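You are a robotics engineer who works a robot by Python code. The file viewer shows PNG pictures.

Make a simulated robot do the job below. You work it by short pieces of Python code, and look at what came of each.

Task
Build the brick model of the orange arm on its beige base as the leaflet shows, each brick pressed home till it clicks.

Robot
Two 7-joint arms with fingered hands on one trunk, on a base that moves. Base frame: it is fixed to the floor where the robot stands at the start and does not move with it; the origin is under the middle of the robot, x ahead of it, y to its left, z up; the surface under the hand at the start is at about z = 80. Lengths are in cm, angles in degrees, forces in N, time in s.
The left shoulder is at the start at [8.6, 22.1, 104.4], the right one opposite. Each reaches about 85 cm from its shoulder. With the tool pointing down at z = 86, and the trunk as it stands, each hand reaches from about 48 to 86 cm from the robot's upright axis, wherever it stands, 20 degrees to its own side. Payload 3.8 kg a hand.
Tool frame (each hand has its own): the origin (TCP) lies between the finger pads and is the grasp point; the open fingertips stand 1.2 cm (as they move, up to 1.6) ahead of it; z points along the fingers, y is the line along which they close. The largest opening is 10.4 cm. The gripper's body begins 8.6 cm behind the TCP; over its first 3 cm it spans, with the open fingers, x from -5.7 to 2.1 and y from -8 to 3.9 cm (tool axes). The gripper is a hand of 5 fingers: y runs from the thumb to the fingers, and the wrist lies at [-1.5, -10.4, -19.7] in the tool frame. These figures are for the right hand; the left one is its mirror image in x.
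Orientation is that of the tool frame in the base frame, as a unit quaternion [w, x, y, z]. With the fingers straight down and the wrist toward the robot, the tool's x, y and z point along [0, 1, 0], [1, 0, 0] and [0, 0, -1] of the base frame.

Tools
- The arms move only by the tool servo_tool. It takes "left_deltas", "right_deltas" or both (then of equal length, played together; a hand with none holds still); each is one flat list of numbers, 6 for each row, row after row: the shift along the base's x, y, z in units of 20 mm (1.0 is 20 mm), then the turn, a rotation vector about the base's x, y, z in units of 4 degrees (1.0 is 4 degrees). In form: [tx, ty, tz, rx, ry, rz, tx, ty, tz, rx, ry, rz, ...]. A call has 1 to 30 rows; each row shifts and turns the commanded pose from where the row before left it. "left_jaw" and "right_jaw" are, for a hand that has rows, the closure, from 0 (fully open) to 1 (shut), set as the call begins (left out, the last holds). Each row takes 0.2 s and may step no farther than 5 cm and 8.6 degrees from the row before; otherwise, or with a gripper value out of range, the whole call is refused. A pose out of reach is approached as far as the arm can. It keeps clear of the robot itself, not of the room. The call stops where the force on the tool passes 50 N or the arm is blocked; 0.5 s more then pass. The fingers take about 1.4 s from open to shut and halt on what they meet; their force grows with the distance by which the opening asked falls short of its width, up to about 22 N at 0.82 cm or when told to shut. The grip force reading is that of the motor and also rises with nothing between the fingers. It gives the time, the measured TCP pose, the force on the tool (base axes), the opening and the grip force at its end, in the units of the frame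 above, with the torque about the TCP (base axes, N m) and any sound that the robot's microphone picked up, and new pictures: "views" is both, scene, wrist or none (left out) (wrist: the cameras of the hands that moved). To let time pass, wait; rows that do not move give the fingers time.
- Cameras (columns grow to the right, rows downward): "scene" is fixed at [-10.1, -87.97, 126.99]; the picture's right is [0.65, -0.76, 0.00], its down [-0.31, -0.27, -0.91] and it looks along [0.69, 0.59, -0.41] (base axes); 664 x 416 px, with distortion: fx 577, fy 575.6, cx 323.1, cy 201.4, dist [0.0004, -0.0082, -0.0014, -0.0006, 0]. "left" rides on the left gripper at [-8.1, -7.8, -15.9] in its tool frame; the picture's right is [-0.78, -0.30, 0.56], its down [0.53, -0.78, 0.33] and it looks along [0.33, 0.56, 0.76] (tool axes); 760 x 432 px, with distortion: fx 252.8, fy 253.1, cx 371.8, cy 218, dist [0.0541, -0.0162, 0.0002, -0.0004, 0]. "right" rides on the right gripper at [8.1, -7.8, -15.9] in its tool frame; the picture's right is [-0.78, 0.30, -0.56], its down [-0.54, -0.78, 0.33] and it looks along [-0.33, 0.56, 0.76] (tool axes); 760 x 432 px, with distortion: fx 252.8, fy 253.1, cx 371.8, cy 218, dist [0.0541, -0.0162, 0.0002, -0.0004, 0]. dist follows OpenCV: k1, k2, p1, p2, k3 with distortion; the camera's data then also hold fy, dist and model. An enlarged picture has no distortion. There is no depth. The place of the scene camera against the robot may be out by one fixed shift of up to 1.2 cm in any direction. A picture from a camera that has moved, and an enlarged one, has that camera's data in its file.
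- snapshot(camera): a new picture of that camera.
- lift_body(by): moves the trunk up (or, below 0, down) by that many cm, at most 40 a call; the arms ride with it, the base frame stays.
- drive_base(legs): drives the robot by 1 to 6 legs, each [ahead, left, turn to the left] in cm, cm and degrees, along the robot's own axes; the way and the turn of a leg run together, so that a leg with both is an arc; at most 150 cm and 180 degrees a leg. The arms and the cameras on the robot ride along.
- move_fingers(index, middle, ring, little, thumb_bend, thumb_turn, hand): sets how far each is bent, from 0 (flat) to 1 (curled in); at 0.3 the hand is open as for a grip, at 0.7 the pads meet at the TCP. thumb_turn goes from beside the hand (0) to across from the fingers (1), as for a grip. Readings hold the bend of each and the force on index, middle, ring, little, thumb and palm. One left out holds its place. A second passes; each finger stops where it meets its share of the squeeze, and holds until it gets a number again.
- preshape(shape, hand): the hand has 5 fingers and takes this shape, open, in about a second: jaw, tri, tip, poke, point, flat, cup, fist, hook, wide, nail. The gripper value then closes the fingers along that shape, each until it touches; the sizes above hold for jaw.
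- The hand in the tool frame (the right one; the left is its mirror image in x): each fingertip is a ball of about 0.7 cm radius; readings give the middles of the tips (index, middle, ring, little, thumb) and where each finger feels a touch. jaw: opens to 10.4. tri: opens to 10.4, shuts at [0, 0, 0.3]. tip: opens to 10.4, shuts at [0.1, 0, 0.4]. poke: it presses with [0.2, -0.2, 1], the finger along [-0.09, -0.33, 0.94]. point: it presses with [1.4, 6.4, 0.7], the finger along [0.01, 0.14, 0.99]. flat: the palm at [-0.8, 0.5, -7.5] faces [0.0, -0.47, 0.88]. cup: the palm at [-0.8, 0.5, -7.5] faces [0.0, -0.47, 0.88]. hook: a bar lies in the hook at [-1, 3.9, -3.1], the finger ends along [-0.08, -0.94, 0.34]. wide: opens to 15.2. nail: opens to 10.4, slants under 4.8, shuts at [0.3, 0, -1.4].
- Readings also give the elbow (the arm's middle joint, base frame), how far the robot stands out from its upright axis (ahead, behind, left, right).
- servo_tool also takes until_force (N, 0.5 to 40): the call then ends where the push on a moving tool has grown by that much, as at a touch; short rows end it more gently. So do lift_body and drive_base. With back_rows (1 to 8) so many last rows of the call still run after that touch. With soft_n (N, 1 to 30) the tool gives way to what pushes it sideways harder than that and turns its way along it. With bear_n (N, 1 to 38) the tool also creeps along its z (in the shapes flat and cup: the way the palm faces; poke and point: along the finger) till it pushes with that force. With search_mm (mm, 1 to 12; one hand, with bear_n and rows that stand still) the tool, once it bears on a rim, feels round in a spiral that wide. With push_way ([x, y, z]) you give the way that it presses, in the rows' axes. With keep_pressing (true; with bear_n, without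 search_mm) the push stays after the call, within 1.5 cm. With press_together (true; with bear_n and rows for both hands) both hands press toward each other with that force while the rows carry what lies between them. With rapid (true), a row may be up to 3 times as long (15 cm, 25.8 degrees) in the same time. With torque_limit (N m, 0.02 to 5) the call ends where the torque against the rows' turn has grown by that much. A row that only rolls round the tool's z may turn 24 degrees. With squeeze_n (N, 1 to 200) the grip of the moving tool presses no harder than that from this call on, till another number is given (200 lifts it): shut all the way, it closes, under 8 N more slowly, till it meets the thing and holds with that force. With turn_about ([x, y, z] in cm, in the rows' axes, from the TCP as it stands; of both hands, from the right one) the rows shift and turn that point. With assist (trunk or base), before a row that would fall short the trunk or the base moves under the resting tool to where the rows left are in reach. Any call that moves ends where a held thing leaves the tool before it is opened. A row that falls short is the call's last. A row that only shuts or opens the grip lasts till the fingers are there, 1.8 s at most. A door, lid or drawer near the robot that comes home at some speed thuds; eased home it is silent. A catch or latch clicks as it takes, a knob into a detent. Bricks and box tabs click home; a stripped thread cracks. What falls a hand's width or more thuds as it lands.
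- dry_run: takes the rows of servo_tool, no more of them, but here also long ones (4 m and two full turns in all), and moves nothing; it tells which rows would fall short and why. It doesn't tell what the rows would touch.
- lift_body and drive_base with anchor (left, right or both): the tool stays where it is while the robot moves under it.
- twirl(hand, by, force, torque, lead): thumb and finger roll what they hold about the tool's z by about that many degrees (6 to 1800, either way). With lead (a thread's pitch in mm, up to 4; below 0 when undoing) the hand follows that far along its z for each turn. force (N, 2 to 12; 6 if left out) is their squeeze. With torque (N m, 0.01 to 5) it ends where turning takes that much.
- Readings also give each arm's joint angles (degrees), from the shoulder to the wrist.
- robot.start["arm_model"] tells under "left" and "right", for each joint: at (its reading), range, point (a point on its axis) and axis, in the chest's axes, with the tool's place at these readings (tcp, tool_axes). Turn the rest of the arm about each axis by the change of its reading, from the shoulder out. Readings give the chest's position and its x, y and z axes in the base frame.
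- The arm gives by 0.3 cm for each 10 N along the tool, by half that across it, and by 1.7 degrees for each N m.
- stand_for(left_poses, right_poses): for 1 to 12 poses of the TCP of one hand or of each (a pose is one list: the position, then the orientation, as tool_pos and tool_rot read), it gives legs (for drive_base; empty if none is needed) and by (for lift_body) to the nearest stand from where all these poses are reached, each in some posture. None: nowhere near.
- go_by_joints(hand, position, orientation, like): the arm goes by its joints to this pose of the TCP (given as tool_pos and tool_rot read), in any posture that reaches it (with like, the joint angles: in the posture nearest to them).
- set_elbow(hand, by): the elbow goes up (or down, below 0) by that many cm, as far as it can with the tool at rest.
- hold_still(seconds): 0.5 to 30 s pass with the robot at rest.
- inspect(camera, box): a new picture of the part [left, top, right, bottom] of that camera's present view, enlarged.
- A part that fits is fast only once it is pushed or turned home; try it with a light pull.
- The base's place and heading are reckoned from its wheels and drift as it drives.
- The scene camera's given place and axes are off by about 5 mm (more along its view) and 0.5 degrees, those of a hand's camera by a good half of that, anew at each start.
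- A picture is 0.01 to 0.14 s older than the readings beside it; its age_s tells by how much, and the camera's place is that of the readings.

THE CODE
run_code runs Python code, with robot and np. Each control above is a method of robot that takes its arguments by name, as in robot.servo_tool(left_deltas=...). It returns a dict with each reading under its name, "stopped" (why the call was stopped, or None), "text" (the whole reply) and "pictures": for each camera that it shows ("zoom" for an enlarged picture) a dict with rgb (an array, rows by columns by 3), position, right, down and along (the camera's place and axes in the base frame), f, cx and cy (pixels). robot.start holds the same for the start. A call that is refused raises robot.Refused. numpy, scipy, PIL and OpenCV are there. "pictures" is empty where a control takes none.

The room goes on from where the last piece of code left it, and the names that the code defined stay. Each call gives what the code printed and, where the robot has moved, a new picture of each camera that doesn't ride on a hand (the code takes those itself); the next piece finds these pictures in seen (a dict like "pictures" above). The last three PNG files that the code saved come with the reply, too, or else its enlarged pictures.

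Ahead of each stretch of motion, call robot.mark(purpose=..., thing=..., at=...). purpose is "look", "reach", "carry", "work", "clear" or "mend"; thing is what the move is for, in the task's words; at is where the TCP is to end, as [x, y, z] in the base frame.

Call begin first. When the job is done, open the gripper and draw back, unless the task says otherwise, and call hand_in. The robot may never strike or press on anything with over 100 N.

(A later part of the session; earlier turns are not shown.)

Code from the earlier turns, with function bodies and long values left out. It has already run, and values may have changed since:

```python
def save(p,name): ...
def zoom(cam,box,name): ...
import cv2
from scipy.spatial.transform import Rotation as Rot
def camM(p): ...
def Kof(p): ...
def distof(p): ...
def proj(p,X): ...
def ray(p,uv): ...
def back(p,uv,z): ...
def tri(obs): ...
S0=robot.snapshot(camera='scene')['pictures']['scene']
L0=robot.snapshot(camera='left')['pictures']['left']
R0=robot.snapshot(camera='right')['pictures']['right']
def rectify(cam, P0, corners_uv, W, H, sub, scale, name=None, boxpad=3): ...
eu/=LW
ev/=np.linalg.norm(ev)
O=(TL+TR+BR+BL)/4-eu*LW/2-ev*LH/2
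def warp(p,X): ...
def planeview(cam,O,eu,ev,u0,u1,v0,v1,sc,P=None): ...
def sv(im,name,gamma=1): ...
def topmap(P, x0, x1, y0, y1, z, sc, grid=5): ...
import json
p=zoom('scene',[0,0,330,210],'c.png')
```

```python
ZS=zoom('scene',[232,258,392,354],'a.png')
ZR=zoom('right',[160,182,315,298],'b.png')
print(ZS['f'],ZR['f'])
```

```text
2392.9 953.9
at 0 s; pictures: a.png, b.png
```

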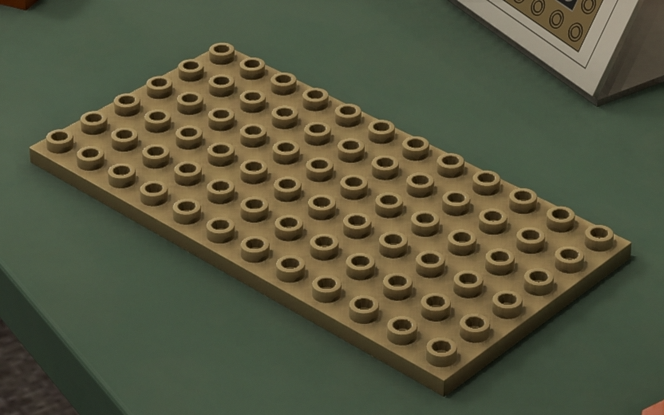

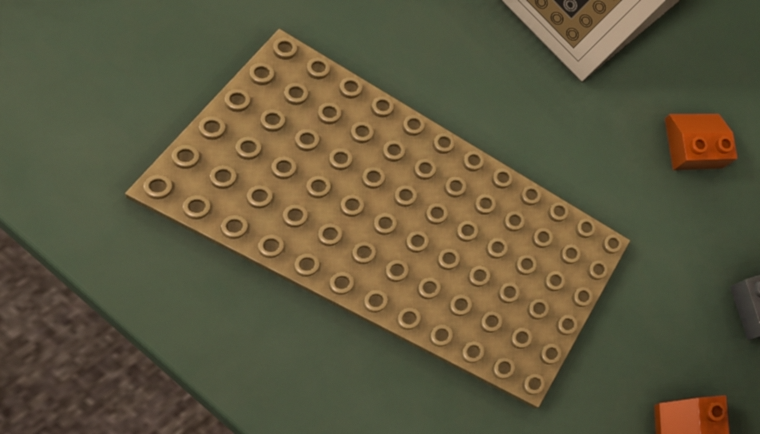

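```python
from scipy.optimize import least_squares
from scipy import ndimage as ndi
PIT=1.6
def ringtpl(sc,ri=0.29,ro=0.47,R=0.45):
    n=int(np.ceil((R+0.08)*sc)); yy,xx=np.mgrid[-n:n+1,-n:n+1]/sc; r=np.hypot(xx,yy)
    s=lambda v: 1/(1+np.exp(-v*sc*1.5))
    ring=s(r-ri)*s(ro-r); hole=s(ri-r)*s(r-0.12)
    return (ring/ring.sum()-hole/hole.sum()).astype(np.float32)
def findstud(P,X,win=0.35,sc=50,ri=0.29,ro=0.47):
    n=int((win+0.6)*sc); g=np.arange(-n,n+1)/sc
    A,B=np.meshgrid(g,g); G=np.dstack([X[0]+A,X[1]+B,np.full_like(A,X[2])])
    im=warp(P,G).astype(np.float32).mean(2); im=np.log(im+8)
    c=cv2.filter2D(im,-1,ringtpl(sc,ri,ro)); m=np.hypot(A,B)<win; c2=np.where(m,c,-9)
    i,j=np.unravel_index(c2.argmax(),c.shape)
    dj=0.5*(c[i,j-1]-c[i,j+1])/(c[i,j-1]-2*c[i,j]+c[i,j+1]-1e-9); di=0.5*(c[i-1,j]-c[i+1,j])/(c[i-1,j]-2*c[i,j]+c[i+1,j]-1e-9)
    Y=np.array([X[0]+g[j]+np.clip(dj,-1,1)/sc,X[1]+g[i]+np.clip(di,-1,1)/sc,X[2]])
    return proj(P,Y)[0],c[i,j]
def Rz(d): return Rot.from_euler('z',d,degrees=True).as_matrix()
# plate local: u (rows j) along +x, columns i along -y
def plate_local(i,j): return np.array([(j-2.5)*PIT,-(i-5.5)*PIT,0])
IJ=[(i,j) for i in range(12) for j in range(6)]
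PL=np.array([plate_local(i,j) for i,j in IJ])
def fitgrid(P,loc,uv,x0,tilt=False):
    def f(x):
        R=Rz(x[3])
        if tilt: R=Rot.from_rotvec(np.radians([x[4],x[5],0])).as_matrix()@R
        return (proj(P,loc@R.T+x[:3])-uv).ravel()
    s=least_squares(f,list(x0[:4])+([0,0] if tilt else []),loss='soft_l1'); return s.x,np.sqrt(np.mean(s.fun**2))
cl=np.array([plate_local(*k) for k in [(0,0),(0,5),(11,5),(11,0)]])
obsP={}
for nm,P,uv in [('S',ZS,[(58,136),(221,48),(599,232),(441,347)]),('R',ZR,[(157,186),(284,48),(612,243),(534,384)])]:
    x,e=fitgrid(P,cl,np.array(uv),[41,-40,81,0]); print(nm,x,e)
    W=PL@Rz(x[3]).T+x[:3]; uvs=np.array([findstud(P,w)[0] for w in W]); obsP[nm]=uvs
    print(fitgrid(P,PL,uvs,x),fitgrid(P,PL,uvs,x,True))
    im=P['rgb'].copy()
    for u in uvs: cv2.circle(im,(int(round(u[0])),int(round(u[1]))),1,(255,0,0),-1)
    sv(im,nm+'.png')
```

```text
S [ 40.38 -41.93  81.04  -1.09] 0.22516569329328234
(array([ 40.53, -41.79,  80.91,  -1.09]), np.float64(0.07011348751058828)) (array([ 40.54, -41.78,  80.9 ,  -1.07,   0.03,   0.06]), np.float64(0.0385923176057312))
R [ 40.69 -40.35  80.87  -1.09] 0.22838544819143553
(array([ 40.7 , -40.34,  81.  ,  -1.15]), np.float64(0.08325901487341458)) (array([ 40.7 , -40.34,  80.99,  -1.09,   0.24,  -0.17]), np.float64(0.03610930479726246))
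at 0 s; pictures: S.png, R.png
```

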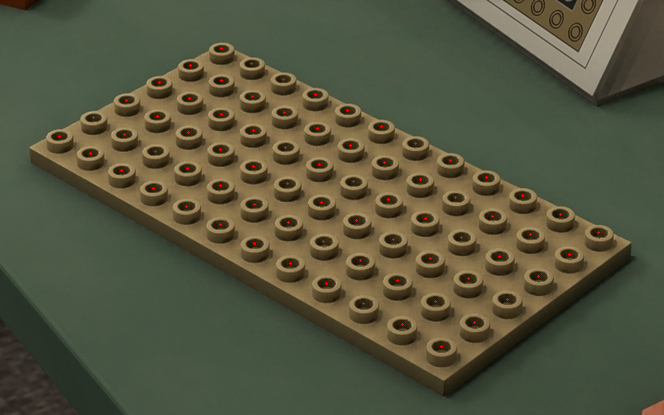

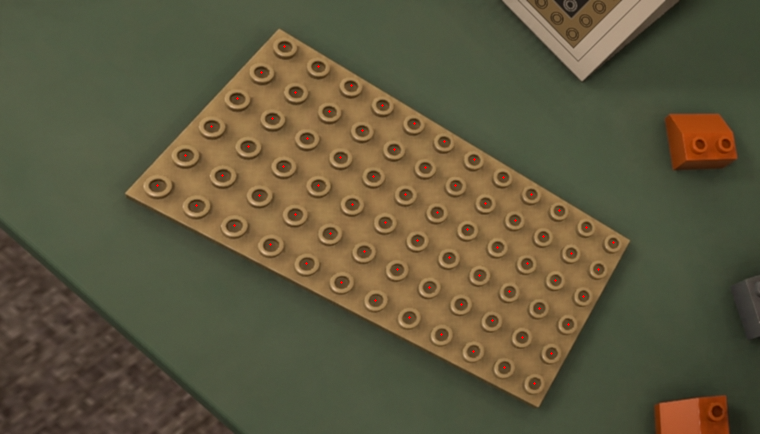

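```python
Z1=zoom('scene',[310,318,374,356],'a.png')
xS=np.array([40.53,-41.79,80.91,-1.09])
def drawpoly(im,P,pts,col,closed=True,k=1):
    uv=(proj(P,pts)+0.5)*k-0.5; cv2.polylines(im,[np.round(uv*16).astype(np.int32)],closed,col,1,cv2.LINE_AA,4)
def big(P,k=2,g=0.7): return cv2.resize((255*(P['rgb']/255.)**g).astype(np.uint8),None,fx=k,fy=k,interpolation=cv2.INTER_CUBIC)
def circ(c,r,n=24): t=np.linspace(0,2*np.pi,n,endpoint=False); return np.c_[c[0]+r*np.cos(t),c[1]+r*np.sin(t),np.full(n,c[2])]
im=big(Z1)
R=Rz(xS[3])
for dz,col in [(-0.36,(255,0,0)),(-1.0,(0,0,255))]:
    drawpoly(im,Z1,np.array([[4.79,9.59,dz],[-4.79,9.59,dz],[-4.79,-9.59,dz],[4.79,-9.59,dz]])@R.T+xS[:3],col,k=2)
for k in [(11,0),(10,0),(11,1)]:
    c=plate_local(*k)@R.T+xS[:3]
    drawpoly(im,Z1,circ(c,0.48),(255,0,0),k=2);drawpoly(im,Z1,circ(c,0.29),(0,255,0),k=2);drawpoly(im,Z1,circ(c-[0,0,0.36],0.48),(0,0,255),k=2)
sv(im,'a.png')
Z2=zoom('scene',[375,312,480,384],'b.png'); sv(big(Z2),'b.png')
Z3=zoom('scene',[455,240,600,310],'c.png'); sv(big(Z3),'c.png')
```

```text
at 0 s; pictures: a.png, b.png, c.png
```

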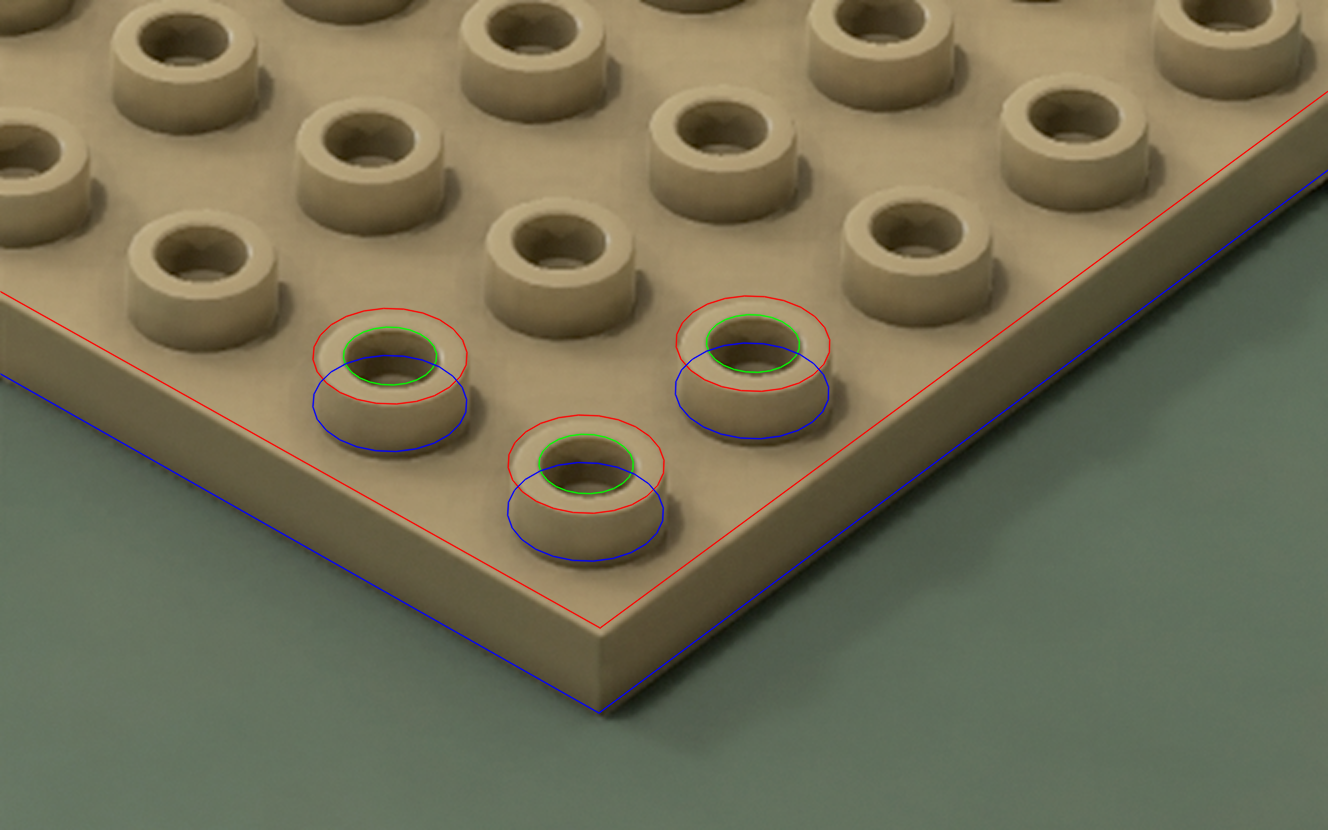

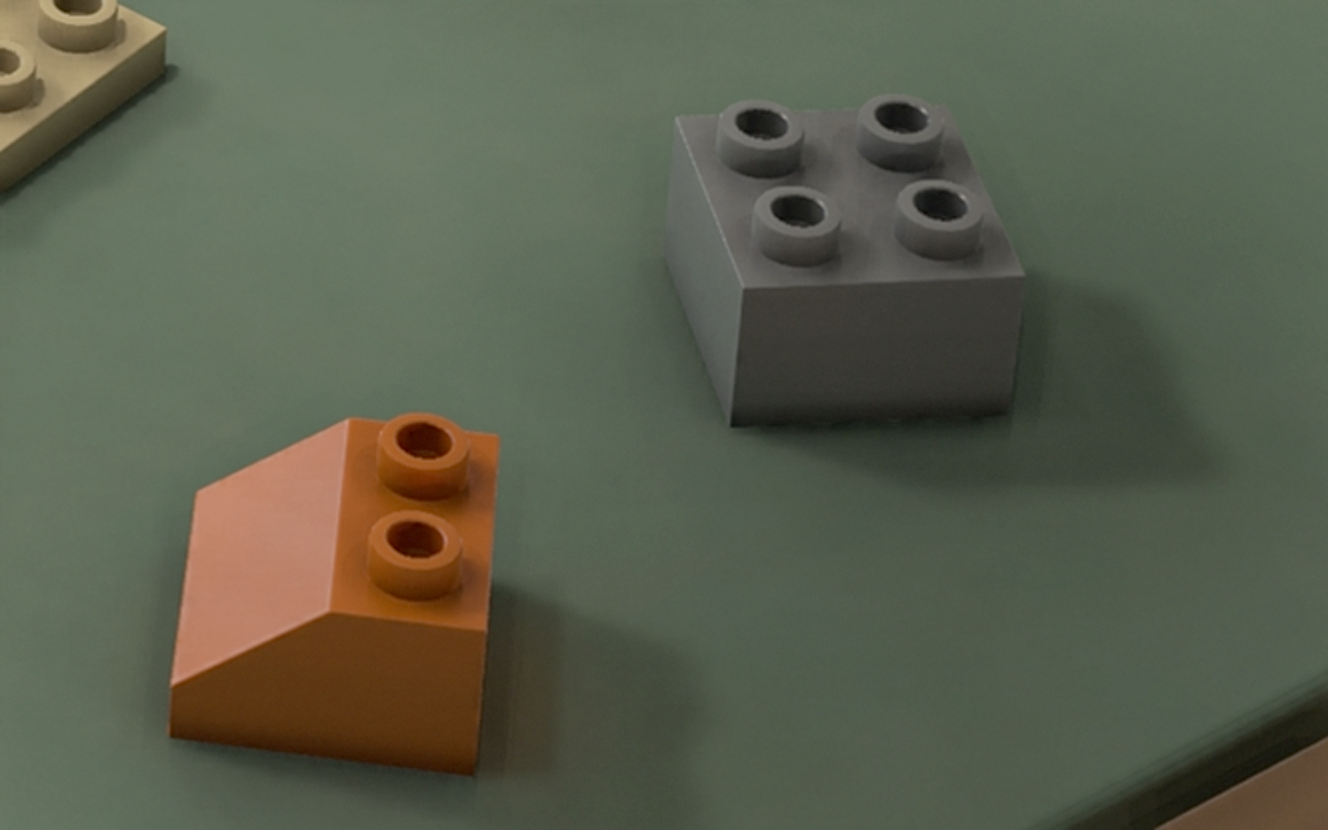

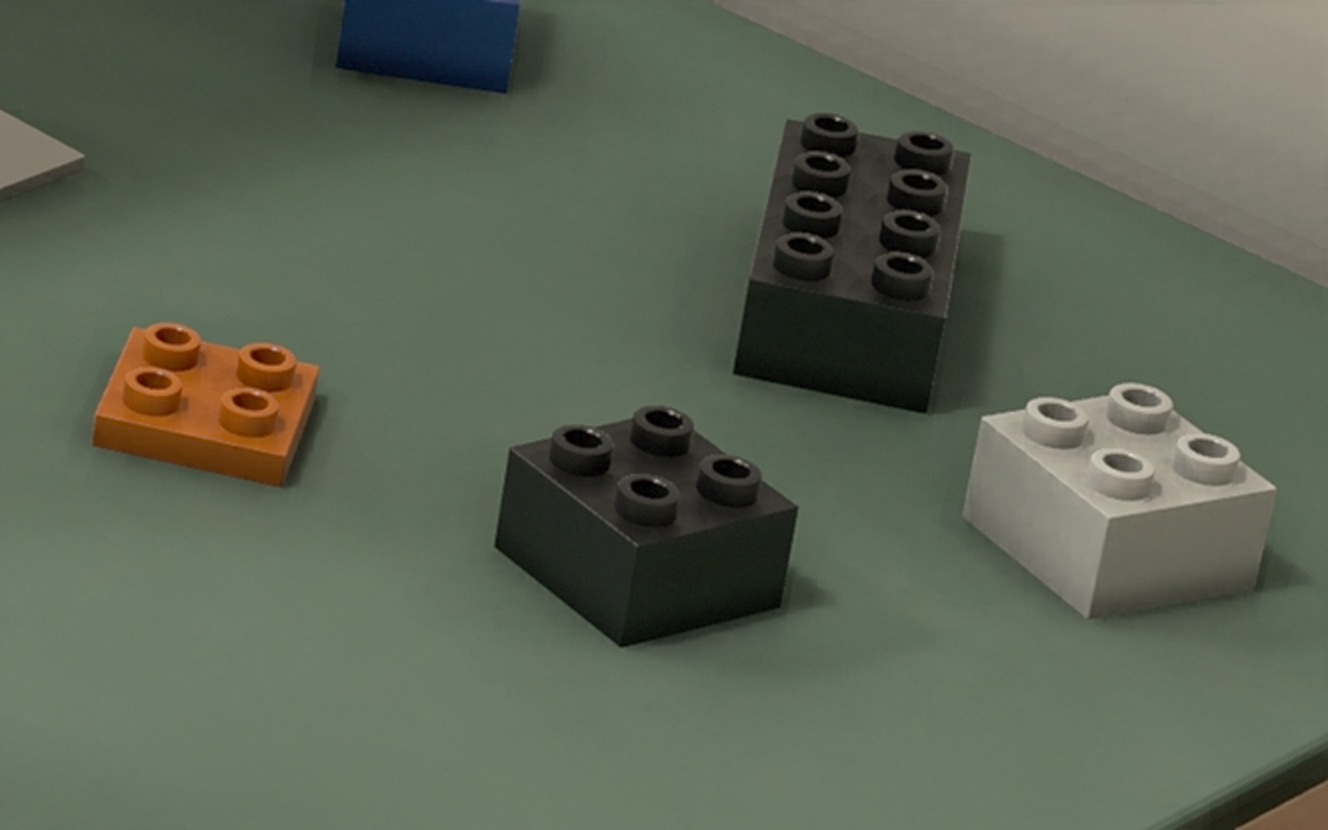

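```python
SH=0.43; BH=1.92; PH=0.64
def model_edges(nx,ny,h,slope=False,gap=0.01):
    # returns points, tangents, two face normals for visibility, stud centres
    a=nx*PIT/2-gap; b=ny*PIT/2-gap; E=[]
    def seg(p,q,n1,n2):
        p=np.array(p,float);q=np.array(q,float); L=np.linalg.norm(q-p); n=max(2,int(L/0.12))
        for t in (np.arange(n)+0.5)/n: E.append((*(p+(q-p)*t),*((q-p)/L),*n1,*n2))
    X,Y,Z=np.eye(3)
    if not slope:
        for s in (1,-1):
            seg([s*a,-b,h],[s*a,b,h],s*X,Z); seg([-a,s*b,h],[a,s*b,h],s*Y,Z)
            for t in (1,-1): seg([s*a,t*b,0],[s*a,t*b,h],s*X,t*Y)
        studs=[[(i-(nx-1)/2)*PIT,(j-(ny-1)/2)*PIT,h+SH] for i in range(nx) for j in range(ny)]
    else:
        lo=0.66; ns=np.array([0,h-lo,b]); ns/=np.linalg.norm(ns)
        seg([-a,-b,h],[a,-b,h],-Y,Z); seg([-a,0,h],[a,0,h],ns,Z); seg([-a,b,lo],[a,b,lo],ns,Y)
        for s in (1,-1):
            seg([s*a,-b,h],[s*a,0,h],s*X,Z); seg([s*a,0,h],[s*a,b,lo],s*X,ns)
            seg([s*a,-b,0],[s*a,-b,h],s*X,-Y); seg([s*a,b,0],[s*a,b,lo],s*X,Y)
        studs=[[s*PIT/2,-PIT/2,h+SH] for s in (1,-1)]
    for s in (1,-1):
        seg([s*a,-b,0],[s*a,b,0],s*X,s*X); seg([-a,s*b,0],[a,s*b,0],s*Y,s*Y)
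    for c in studs:
        for r,n in ((0.47,20),(0.29,16)):
            for t in np.arange(n)*2*np.pi/n: E.append((c[0]+r*np.cos(t),c[1]+r*np.sin(t),c[2],-np.sin(t),np.cos(t),0,*Z,*Z))
    return np.array(E),np.array(studs)
def visible(E,studs,camloc):
    v=camloc-E[:,:3]; v/=np.linalg.norm(v,axis=1,keepdims=True)
    ok=((v*E[:,6:9]).sum(1)>0.03)|((v*E[:,9:12]).sum(1)>0.03)
    top=studs[0,2]
    for dz in (0,0.15,0.3):
        t=(top-dz-E[:,2])/np.maximum(v[:,2],1e-3); q=E[:,:2]+v[:,:2]*t[:,None]
        d=np.linalg.norm(q[:,None]-studs[None,:,:2],axis=2).min(1)
        ok&=~((d<0.52)&(t>0.02))
    return ok
def grads(P,sig):
    im=np.sqrt(P['rgb'].astype(np.float32)+2)
    im=cv2.GaussianBlur(im,(0,0),sig)
    return cv2.Sobel(im,-1,1,0)/8*sig, cv2.Sobel(im,-1,0,1)/8*sig
def edgescore(P,G,E,R,t,sat=0.25,full=False):
    W=E[:,:3]@R.T+t; uv=proj(P,W); d=proj(P,W+0.02*E[:,3:6]@R.T)-uv; d/=np.linalg.norm(d,axis=1,keepdims=True)+1e-9
    co=[uv[:,1],uv[:,0]]
    g=np.stack([-d[:,1]*ndi.map_coordinates(G[0][...,c],co,order=1)+d[:,0]*ndi.map_coordinates(G[1][...,c],co,order=1) for c in range(3)],1)
    g=np.linalg.norm(g,axis=1); s=g/(g+sat)
    return s if full else s.mean()
from scipy.optimize import minimize
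def pose_of(x,R0=None):
    R=Rz(x[3])
    if len(x)>4: R=Rot.from_rotvec(np.radians([x[4],x[5],0])).as_matrix()@R
    return R,np.array(x[:3],float)
def fitbrick(Ps,kind,x0,free=(0,1,3),rng=0.0,yawrng=0,sigs=(0.10,0.05,0.02),mask=None):
    if isinstance(Ps,dict): Ps=[Ps]
    E,st=model_edges(*kind); x=np.array(x0,float); free=list(free)
    if mask is not None: E=E[mask(E)]
    for si,sg in enumerate(sigs):
        Gs=[grads(P,max(0.8,sg*P['f']/((x[:3]-P['position'])@P['along']))) for P in Ps]
        def vis(x):
            R,t=pose_of(x); return [E[visible(E,st,(P['position']-t)@R)] for P in Ps]
        def sc(x,Es):
            R,t=pose_of(x); return np.mean([edgescore(P,G,e,R,t) for P,G,e in zip(Ps,Gs,Es)])
        starts=[x]
        if si==0 and (rng or yawrng):
            c=[]
            for dyaw in np.arange(-yawrng,yawrng+0.1,6) if yawrng else [0]:
                y=x.copy(); y[3]+=dyaw; Es=[e[::3] for e in vis(y)]
                for dx in np.arange(-rng,rng+.01,0.2):
                    for dy in np.arange(-rng,rng+.01,0.2):
                        w=y.copy(); w[0]+=dx; w[1]+=dy; c.append((sc(w,Es),w))
            c.sort(key=lambda k:-k[0]); starts=[k[1] for k in c[:3]]
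        best=None
        for s0 in starts:
            Es=vis(s0); scl=np.array([1,1,1,20,20,20])[free]*sg
            def f(u):
                y=s0.copy(); y[free]+=u*scl; return -sc(y,Es)
            r=minimize(f,np.zeros(len(free)),method='Nelder-Mead',options=dict(xatol=0.03,fatol=1e-5,initial_simplex=np.vstack([np.zeros(len(free)),np.eye(len(free))])))
            y=s0.copy(); y[free]+=r.x*scl
            if best is None or r.fun<best[0]: best=(r.fun,y)
        x=best[1]
    return x,-best[0]
def overlay(P,items,g=0.7,k=1):
    im=big(P,k,g)
    for kind,x in items:
        E,st=model_edges(*kind); R,t=pose_of(x); e=E[visible(E,st,(P['position']-t)@R)]
        for u in (proj(P,e[:,:3]@R.T+t)+0.5)*k-0.5:
            if 0<=u[0]<im.shape[1]-1 and 0<=u[1]<im.shape[0]-1: im[int(round(u[1])),int(round(u[0]))]=(0,255,255)
    return im
SCFIX=np.array([0.17,1.45,0.14])
def fix(P,cam):
    P=dict(P)
    if cam=='scene': P['position']=P['position']+SCFIX
    return P
def snap(cam): return fix(robot.snapshot(camera=cam)['pictures'][cam],cam)
def look(cam,X,rad,P=None):
    P=P or snap(cam); X=np.array(X,float)
    pts=X+np.array([[sx,sy,sz] for sx in(-1,1) for sy in(-1,1) for sz in (-0.4,0.4)])*rad*0.8
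    uv=proj(P,pts); h,w=P['rgb'].shape[:2]
    b=[max(0,uv[:,0].min()),max(0,uv[:,1].min()),min(w,uv[:,0].max()),min(h,uv[:,1].max())]
    return fix(robot.inspect(camera=cam,box=[int(round(v)) for v in b])['pictures']['zoom'],cam)
def tile(ims,n=3,w=440):
    ims=[cv2.resize(i,(w,int(w*0.6)),interpolation=cv2.INTER_AREA) for i in ims]
    while len(ims)%n: ims.append(np.zeros_like(ims[0]))
    return np.vstack([np.hstack(ims[i:i+n]) for i in range(0,len(ims),n)])
K22=(2,2,BH);K23=(2,3,BH);K24=(2,4,BH);K26=(2,6,BH);P22=(2,2,PH);P24=(2,4,PH);KS=(2,2,BH,True);KB=(6,12,PH)
S1=snap('scene')
init={'slopeA':(KS,(400,362),30),'greyA':(K22,(443,333),45),'slopeB':(KS,(419,293),-55),'oplate':(P22,(478,272),15),'blackA':(K22,(525,285),-30),'white':(K22,(577,283),-30),
'black4R':(K24,(548,256),-75),'blue':(K22,(502,228),15),'greyB':(K22,(470,214),-20),'or4B':(K24,(430,199),-70),'red':(P22,(268,235),10),'or6':(K26,(219,241),15),'or4A':(K24,(225,209),8),'blackB':(K22,(230,171),-35)}
BR_={}; ims=[]
import time; t0=time.time()
for n,(kind,uv,yaw) in init.items():
    c=back(S1,uv,80+kind[2]*0.6)[0]; Z=look('scene',c,2+kind[1]*0.7,S1)
    x,s=fitbrick(Z,kind,[c[0],c[1],80,yaw],rng=0.6,yawrng=24); BR_[n]=[kind,x]; print(n,x,round(s,3)); ims.append(overlay(Z,[(kind,x)]))
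print(time.time()-t0)
sv(tile(ims[:6],2,660),'a.png');sv(tile(ims[6:10],2,660),'b.png');sv(tile(ims[10:],2,660),'c.png')
```

```text
slopeA [ 37.88 -57.37  80.    29.9 ] 0.808
greyA [ 46.09 -58.64  80.    44.37] 0.662
slopeB [ 52.62 -50.87  80.   -54.8 ] 0.799
oplate [ 63.72 -54.6   80.    16.22] 0.81
blackA [ 63.91 -62.1   80.   -28.04] 0.785
white [ 69.56 -67.6   80.   -33.35] 0.762
black4R [ 74.52 -61.41  80.   -73.54] 0.772
blue [ 79.14 -51.41  80.    21.39] 0.769
greyB [ 80.51 -44.4   80.     2.43] 0.68
or4B [ 81.58 -35.21  80.   -68.84] 0.706
red [ 51.37 -21.21  80.    13.19] 0.824
or6 [ 43.37 -17.53  80.    15.83] 0.814
or4A [52.64 -8.44 80.    9.  ] 0.808
blackB [ 66.28   6.02  80.   -33.73] 0.793
17.4584641456604
at 0 s; pictures: a.png, b.png, c.png
```

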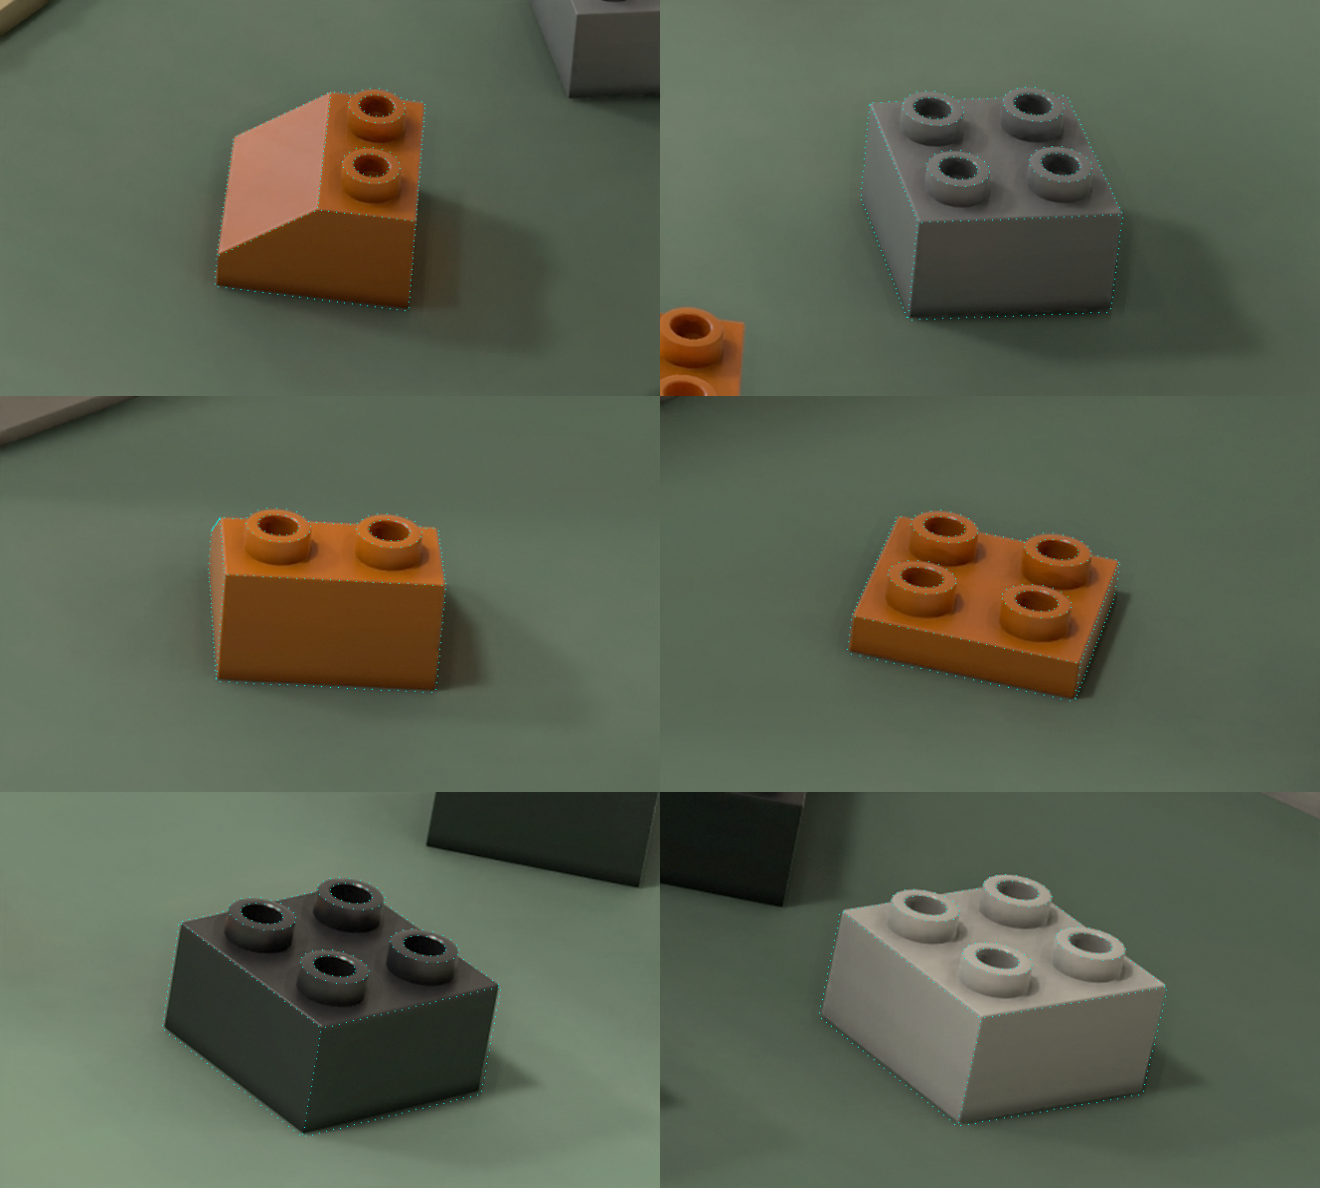

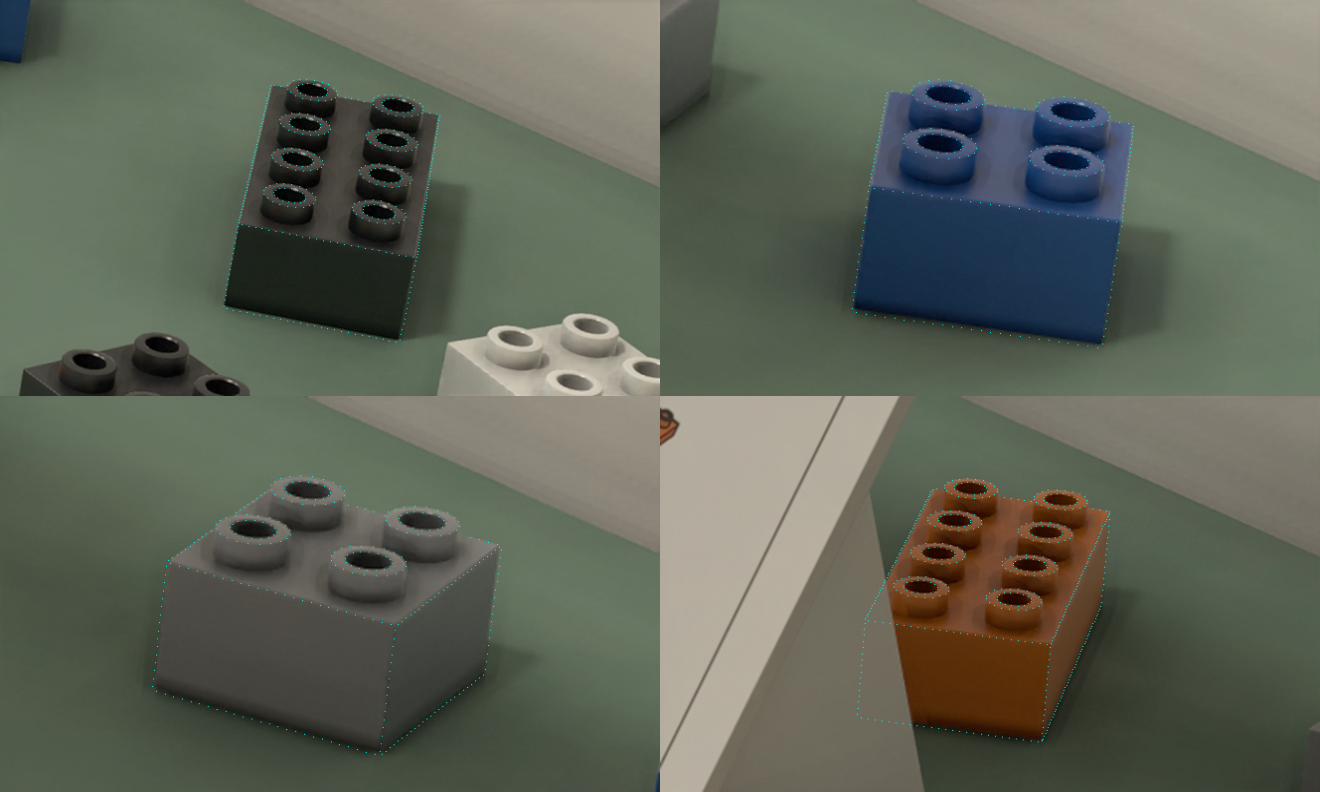

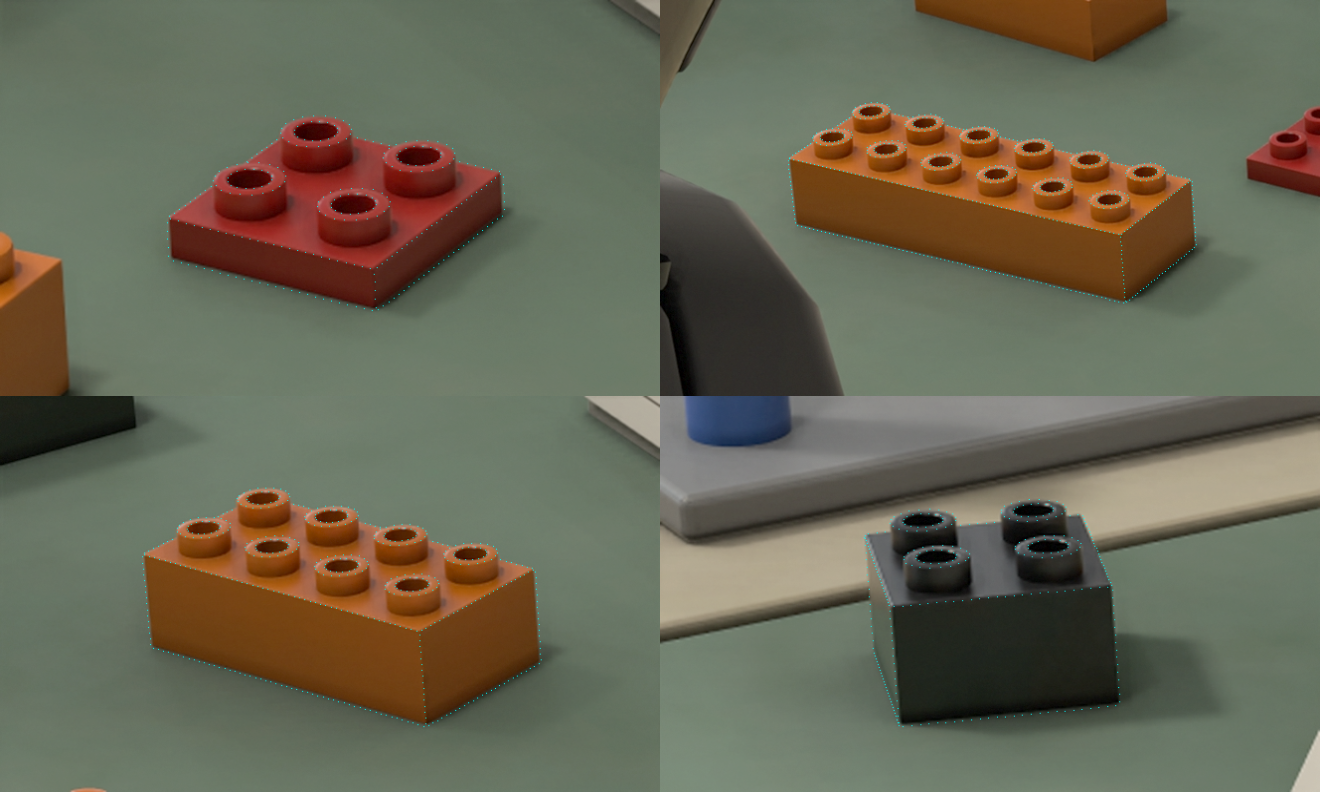

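```python
L1=snap('left'); R1=snap('right'); ims=[]
for n,kind,x0 in [('black4L',K24,[54,4.5,80,88]),('or3A',K23,[77.5,0.8,80,97]),('blackB',K22,BR_['blackB'][1]),('or4A',K24,BR_['or4A'][1]),('red',P22,BR_['red'][1])]:
    Z=look('left',np.array(x0[:3])+[0,0,1],2+kind[1]*0.7,L1); x,s=fitbrick(Z,kind,x0,rng=0.8,yawrng=12); print(n,x,round(s,3)); ims.append(overlay(Z,[(kind,x)]))
    if n not in BR_: BR_[n]=[kind,x]
for n in ['or6','or4A','red','slopeA','slopeB','greyA','oplate','black4R']:
    kind,x0=BR_[n]; Z=look('right',np.array(x0[:3])+[0,0,1],2+kind[1]*0.7,R1); x,s=fitbrick(Z,kind,x0,rng=0.4); print('R',n,x,x-x0,round(s,3))
sv(tile(ims,2,660),'a.png')
TH=-15.3
A_=np.array([np.cos(np.radians(TH)),np.sin(np.radians(TH)),0]);B_=np.array([-A_[1],A_[0],0])
def ab(X): X=np.asarray(X); return np.stack([X@A_,X@B_,X[...,2]],-1)
def unab(a,b,z): return a*A_+b*B_+np.array([0,0,z])
for n,(k,x) in BR_.items(): print(n,ab(x[:3]),round(x[3]-TH,1))
Zs=fix(zoom('scene',[360,60,664,300],'b.png'),'scene'); sv(big(Zs),'b.png')
Zs2=fix(zoom('scene',[0,180,420,416],'c.png'),'scene'); sv(big(Zs2,2,0.5),'c.png')
```

```text
black4L [53.96  4.39 80.   81.49] 0.723
or3A [77.6   0.76 80.   98.44] 0.769
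blackB [ 66.17   5.62  80.   -33.09] 0.766
or4A [52.53 -8.92 80.    9.35] 0.819
red [ 51.31 -21.7   80.    13.23] 0.8
R or6 [ 43.39 -17.52  80.    15.83] [0.02 0.01 0.   0.  ] 0.787
R or4A [52.74 -8.34 80.    9.03] [0.1  0.1  0.   0.03] 0.752
R red [ 51.44 -21.15  80.    13.21] [0.07 0.06 0.   0.01] 0.775
R slopeA [ 37.84 -57.33  80.    29.91] [-0.05  0.04  0.    0.  ] 0.771
R slopeB [ 52.6  -50.84  80.   -54.68] [-0.02  0.03  0.    0.12] 0.711
R greyA [ 46.04 -58.56  80.    44.69] [-0.05  0.08  0.    0.33] 0.718
R oplate [ 63.74 -54.58  80.    15.75] [ 0.02  0.01  0.   -0.47] 0.75
R black4R [ 74.55 -61.36  80.   -74.06] [ 0.04  0.04  0.   -0.52] 0.692
slopeA [ 51.68 -45.34  80.  ] 45.2
greyA [ 59.93 -44.4   80.  ] 59.7
slopeB [ 64.18 -35.18  80.  ] -39.5
oplate [ 75.86 -35.85  80.  ] 31.5
blackA [ 78.03 -43.03  80.  ] -12.7
white [ 84.93 -46.85  80.  ] -18.1
black4R [ 88.08 -39.57  80.  ] -58.2
blue [ 89.9  -28.71  80.  ] 36.7
greyB [ 89.37 -21.58  80.  ] 17.7
or4B [ 87.98 -12.44  80.  ] -53.5
red [55.15 -6.91 80.  ] 28.5
or6 [46.46 -5.46 80.  ] 31.1
or4A [53.    5.75 80.  ] 24.3
blackB [62.35 23.3  80.  ] -18.4
black4L [50.88 18.48 80.  ] 96.8
or3A [74.65 21.21 80.  ] 113.7
at 0 s; pictures: a.png, b.png, c.png
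```

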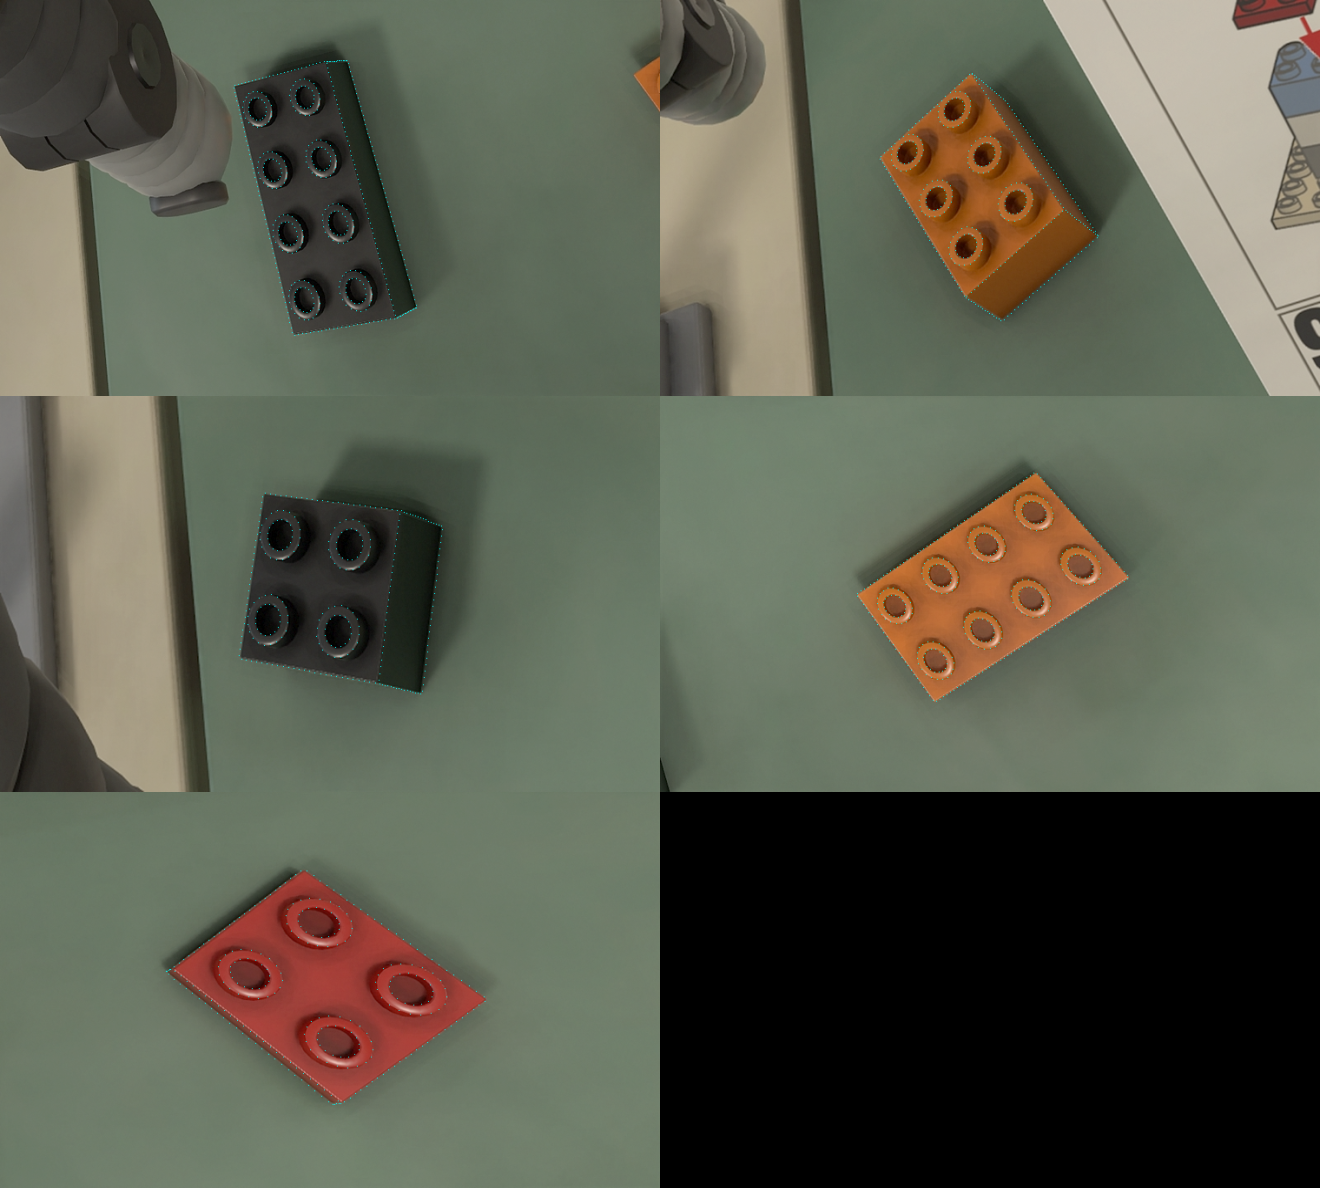

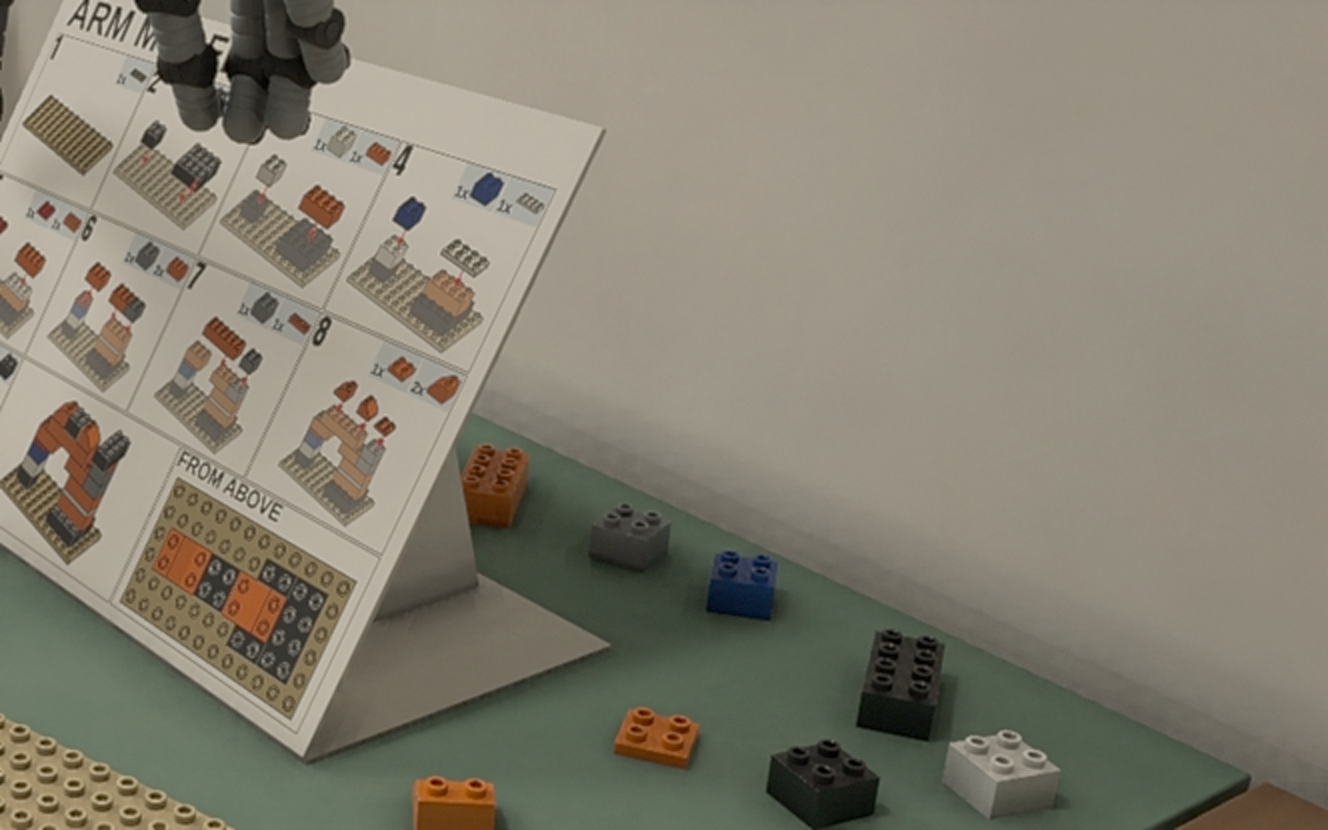

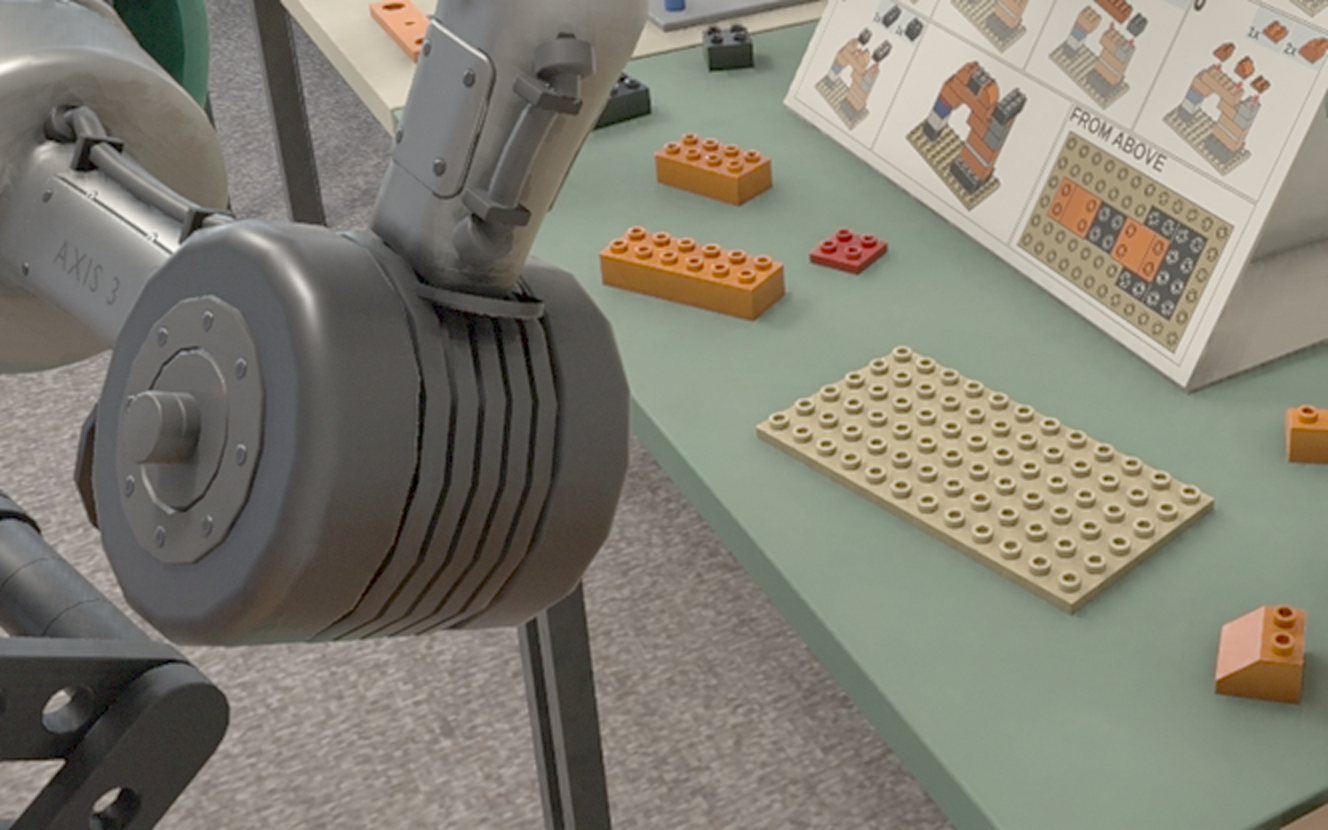

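```python
h=lambda u,v:((u+0.5)/2-0.5,(v+0.5)/2-0.5)
for nm,uv,z in [('foot back R',h(610,646),80.2),('foot front R',h(308,760),80.1),('rib back',h(478,585),80.2),('rib fr',h(380,613),80.2),('table backR',h(1250,776),80),('table back',h(478,415),80)]:
    print(nm,ab(back(Zs,uv,z)[0]))
for nm,uv,z in [('front',h(635,400),80),('front',h(1005,815),80),('boardBL',h(783,102),80.2)]: print(nm,ab(back(Zs2,uv,z)[0]))
def backb(P,uv,b):
    d=ray(P,uv)[0]; t=(b-P['position']@B_)/(d@B_); return ab(P['position']+t*d)
print('top R',backb(Zs,h(600,127),-27.6), ab(tri([(Zs,h(600,127)),(R1,(408,91))])[0]))
print('top L',ab(tri([(S1,(307,54)),(L1,(350,96))])[0]))
print('rib up',backb(Zs,h(455,448),-17))
print('leg',ab(back(Zs2,h(550,829),50)[0]),backb(Zs2,h(550,829),22),backb(Zs2,h(550,650),22))
print(ab(back(R1,[(297,383),(405,228),(0,128),(262,431)],80)))
print('base',ab(back(R1,[(110,345),(60,290),(85,370)],30)))
AM=robot.start['arm_model']
def fk(side,q):
    m=AM[side]; R=np.eye(3); t=np.zeros(3); pts=[];axs=[]
    for i in range(7):
        p=np.array(m['point'][i]); a=np.array(m['axis'][i]); a=a/np.linalg.norm(a)
        pts.append(R@p+t); axs.append(R@a)
        Ri=Rot.from_rotvec(a*np.radians(q[i]-m['at'][i])).as_matrix()
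        t=t+R@(p-Ri@p); R=R@Ri
    return R@np.array(m['tcp'])+t, R@np.array(m['tool_axes']).T, np.array(pts), np.array(axs)
st=robot.start
C=np.array(st['chest axes']).T; cp=np.array(st['chest position'])
for s in('left','right'):
    p,R,pts,_=fk(s,st[s+'_joint angles']); print(C@p+cp,st[s+'_tool_pos'],(pts@C.T+cp))
def toolR(yaw,tiltx=0,tilty=0):
    R0=np.array([[0,1,0],[1,0,0],[0,0,-1.]]).T
    return Rz(yaw)@R0@Rot.from_euler('yx',[tilty,tiltx],degrees=True).as_matrix()
def quat(R): q=Rot.from_matrix(R).as_quat(); return [float(q[3]),float(q[0]),float(q[1]),float(q[2])]
def Rq(q): return Rot.from_quat([q[1],q[2],q[3],q[0]]).as_matrix()
def pose(p,yaw,**k): return [float(v) for v in p]+quat(toolR(yaw,**k))
for nm,kw in [('R plate+black4R',dict(right_poses=[pose([40.7,-45,82],0),pose([74.5,-61.4,81.6],106)])),
              ('R plate+black4R -74',dict(right_poses=[pose([40.7,-45,82],0),pose([74.5,-61.4,81.6],-74)])),
              ('R plate+black4R 16',dict(right_poses=[pose([40.7,-45,82],0),pose([74.5,-61.4,81.6],16)])),
              ('R or4B',dict(right_poses=[pose([81.6,-35.2,81.6],21)])),
              ('R or4B 111',dict(right_poses=[pose([81.6,-35.2,81.6],111)])),
              ('L plate',dict(left_poses=[pose([40.7,-45,82],0)])),
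              ]:
    try: print(nm,robot.stand_for(**kw)['text'])
    except Exception as e: print(nm,e)
```

```text
foot back R [ 80.78 -28.39  80.2 ]
foot front R [ 62.06 -28.17  80.1 ]
rib back [ 79.98 -19.92  80.2 ]
rib fr [ 73.71 -19.45  80.2 ]
table backR [ 95.53 -52.11  80.  ]
table back [96.62 -2.22 80.  ]
front [ 39.55 -13.87  80.  ]
front [ 39.57 -45.99  80.  ]
boardBL [62.06 14.53 80.2 ]
top R [ 77.3  -27.6  106.28] [ 76.31 -28.53 106.63]
top L [ 76.09  12.81 106.86]
rib up [ 80.46 -17.    86.79]
leg [34.57 -7.08 50.  ] [42.41 22.   21.61] [44.22 22.   38.  ]
[[ 39.06 -50.81  80.  ]
 [ 80.62 -52.15  80.  ]
 [ 39.81   2.07  80.  ]
 [ 32.13 -50.37  80.  ]]
base [[ 24.68 -22.49  30.  ]
 [ 27.26  -4.75  30.  ]
 [ 18.82 -23.35  30.  ]]
[ 59.64  -3.57 105.65] [59.62, -3.48, 105.73] [[  8.69  15.12 104.48]
 [  8.69  22.02 104.48]
 [ 17.43  22.25 103.83]
 [ 38.01  20.64 104.34]
 [ 43.53  13.7  110.67]
 [ 49.2   -2.09 125.38]
 [ 52.5   -2.09 120.98]]
[ 33.13 -48.5  112.52] [33.01, -48.34, 112.49] [[  8.69 -15.29 104.47]
 [  8.69 -22.2  104.47]
 [  7.94 -30.84 103.28]
 [  7.51 -51.49 103.08]
 [ 12.47 -53.   112.68]
 [ 22.72 -50.   132.26]
 [ 26.02 -50.   127.86]]
R plate+black4R legs: None
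by: None
R plate+black4R -74 legs: [[15.0, 0.0, 0.0]]
by: -10.0
R plate+black4R 16 legs: [[22.5, -7.5, 0.0], [0.0, 0.0, 30.0]]
by: 0.0
R or4B legs: [[15.0, -7.5, 0.0]]
by: 0.0
R or4B 111 legs: [[22.5, -22.5, 0.0], [0.0, 0.0, 15.0]]
by: 0.0
L plate legs: [[0.0, -22.5, 0.0]]
by: 0.0
at 0 s; pictures: scene
```

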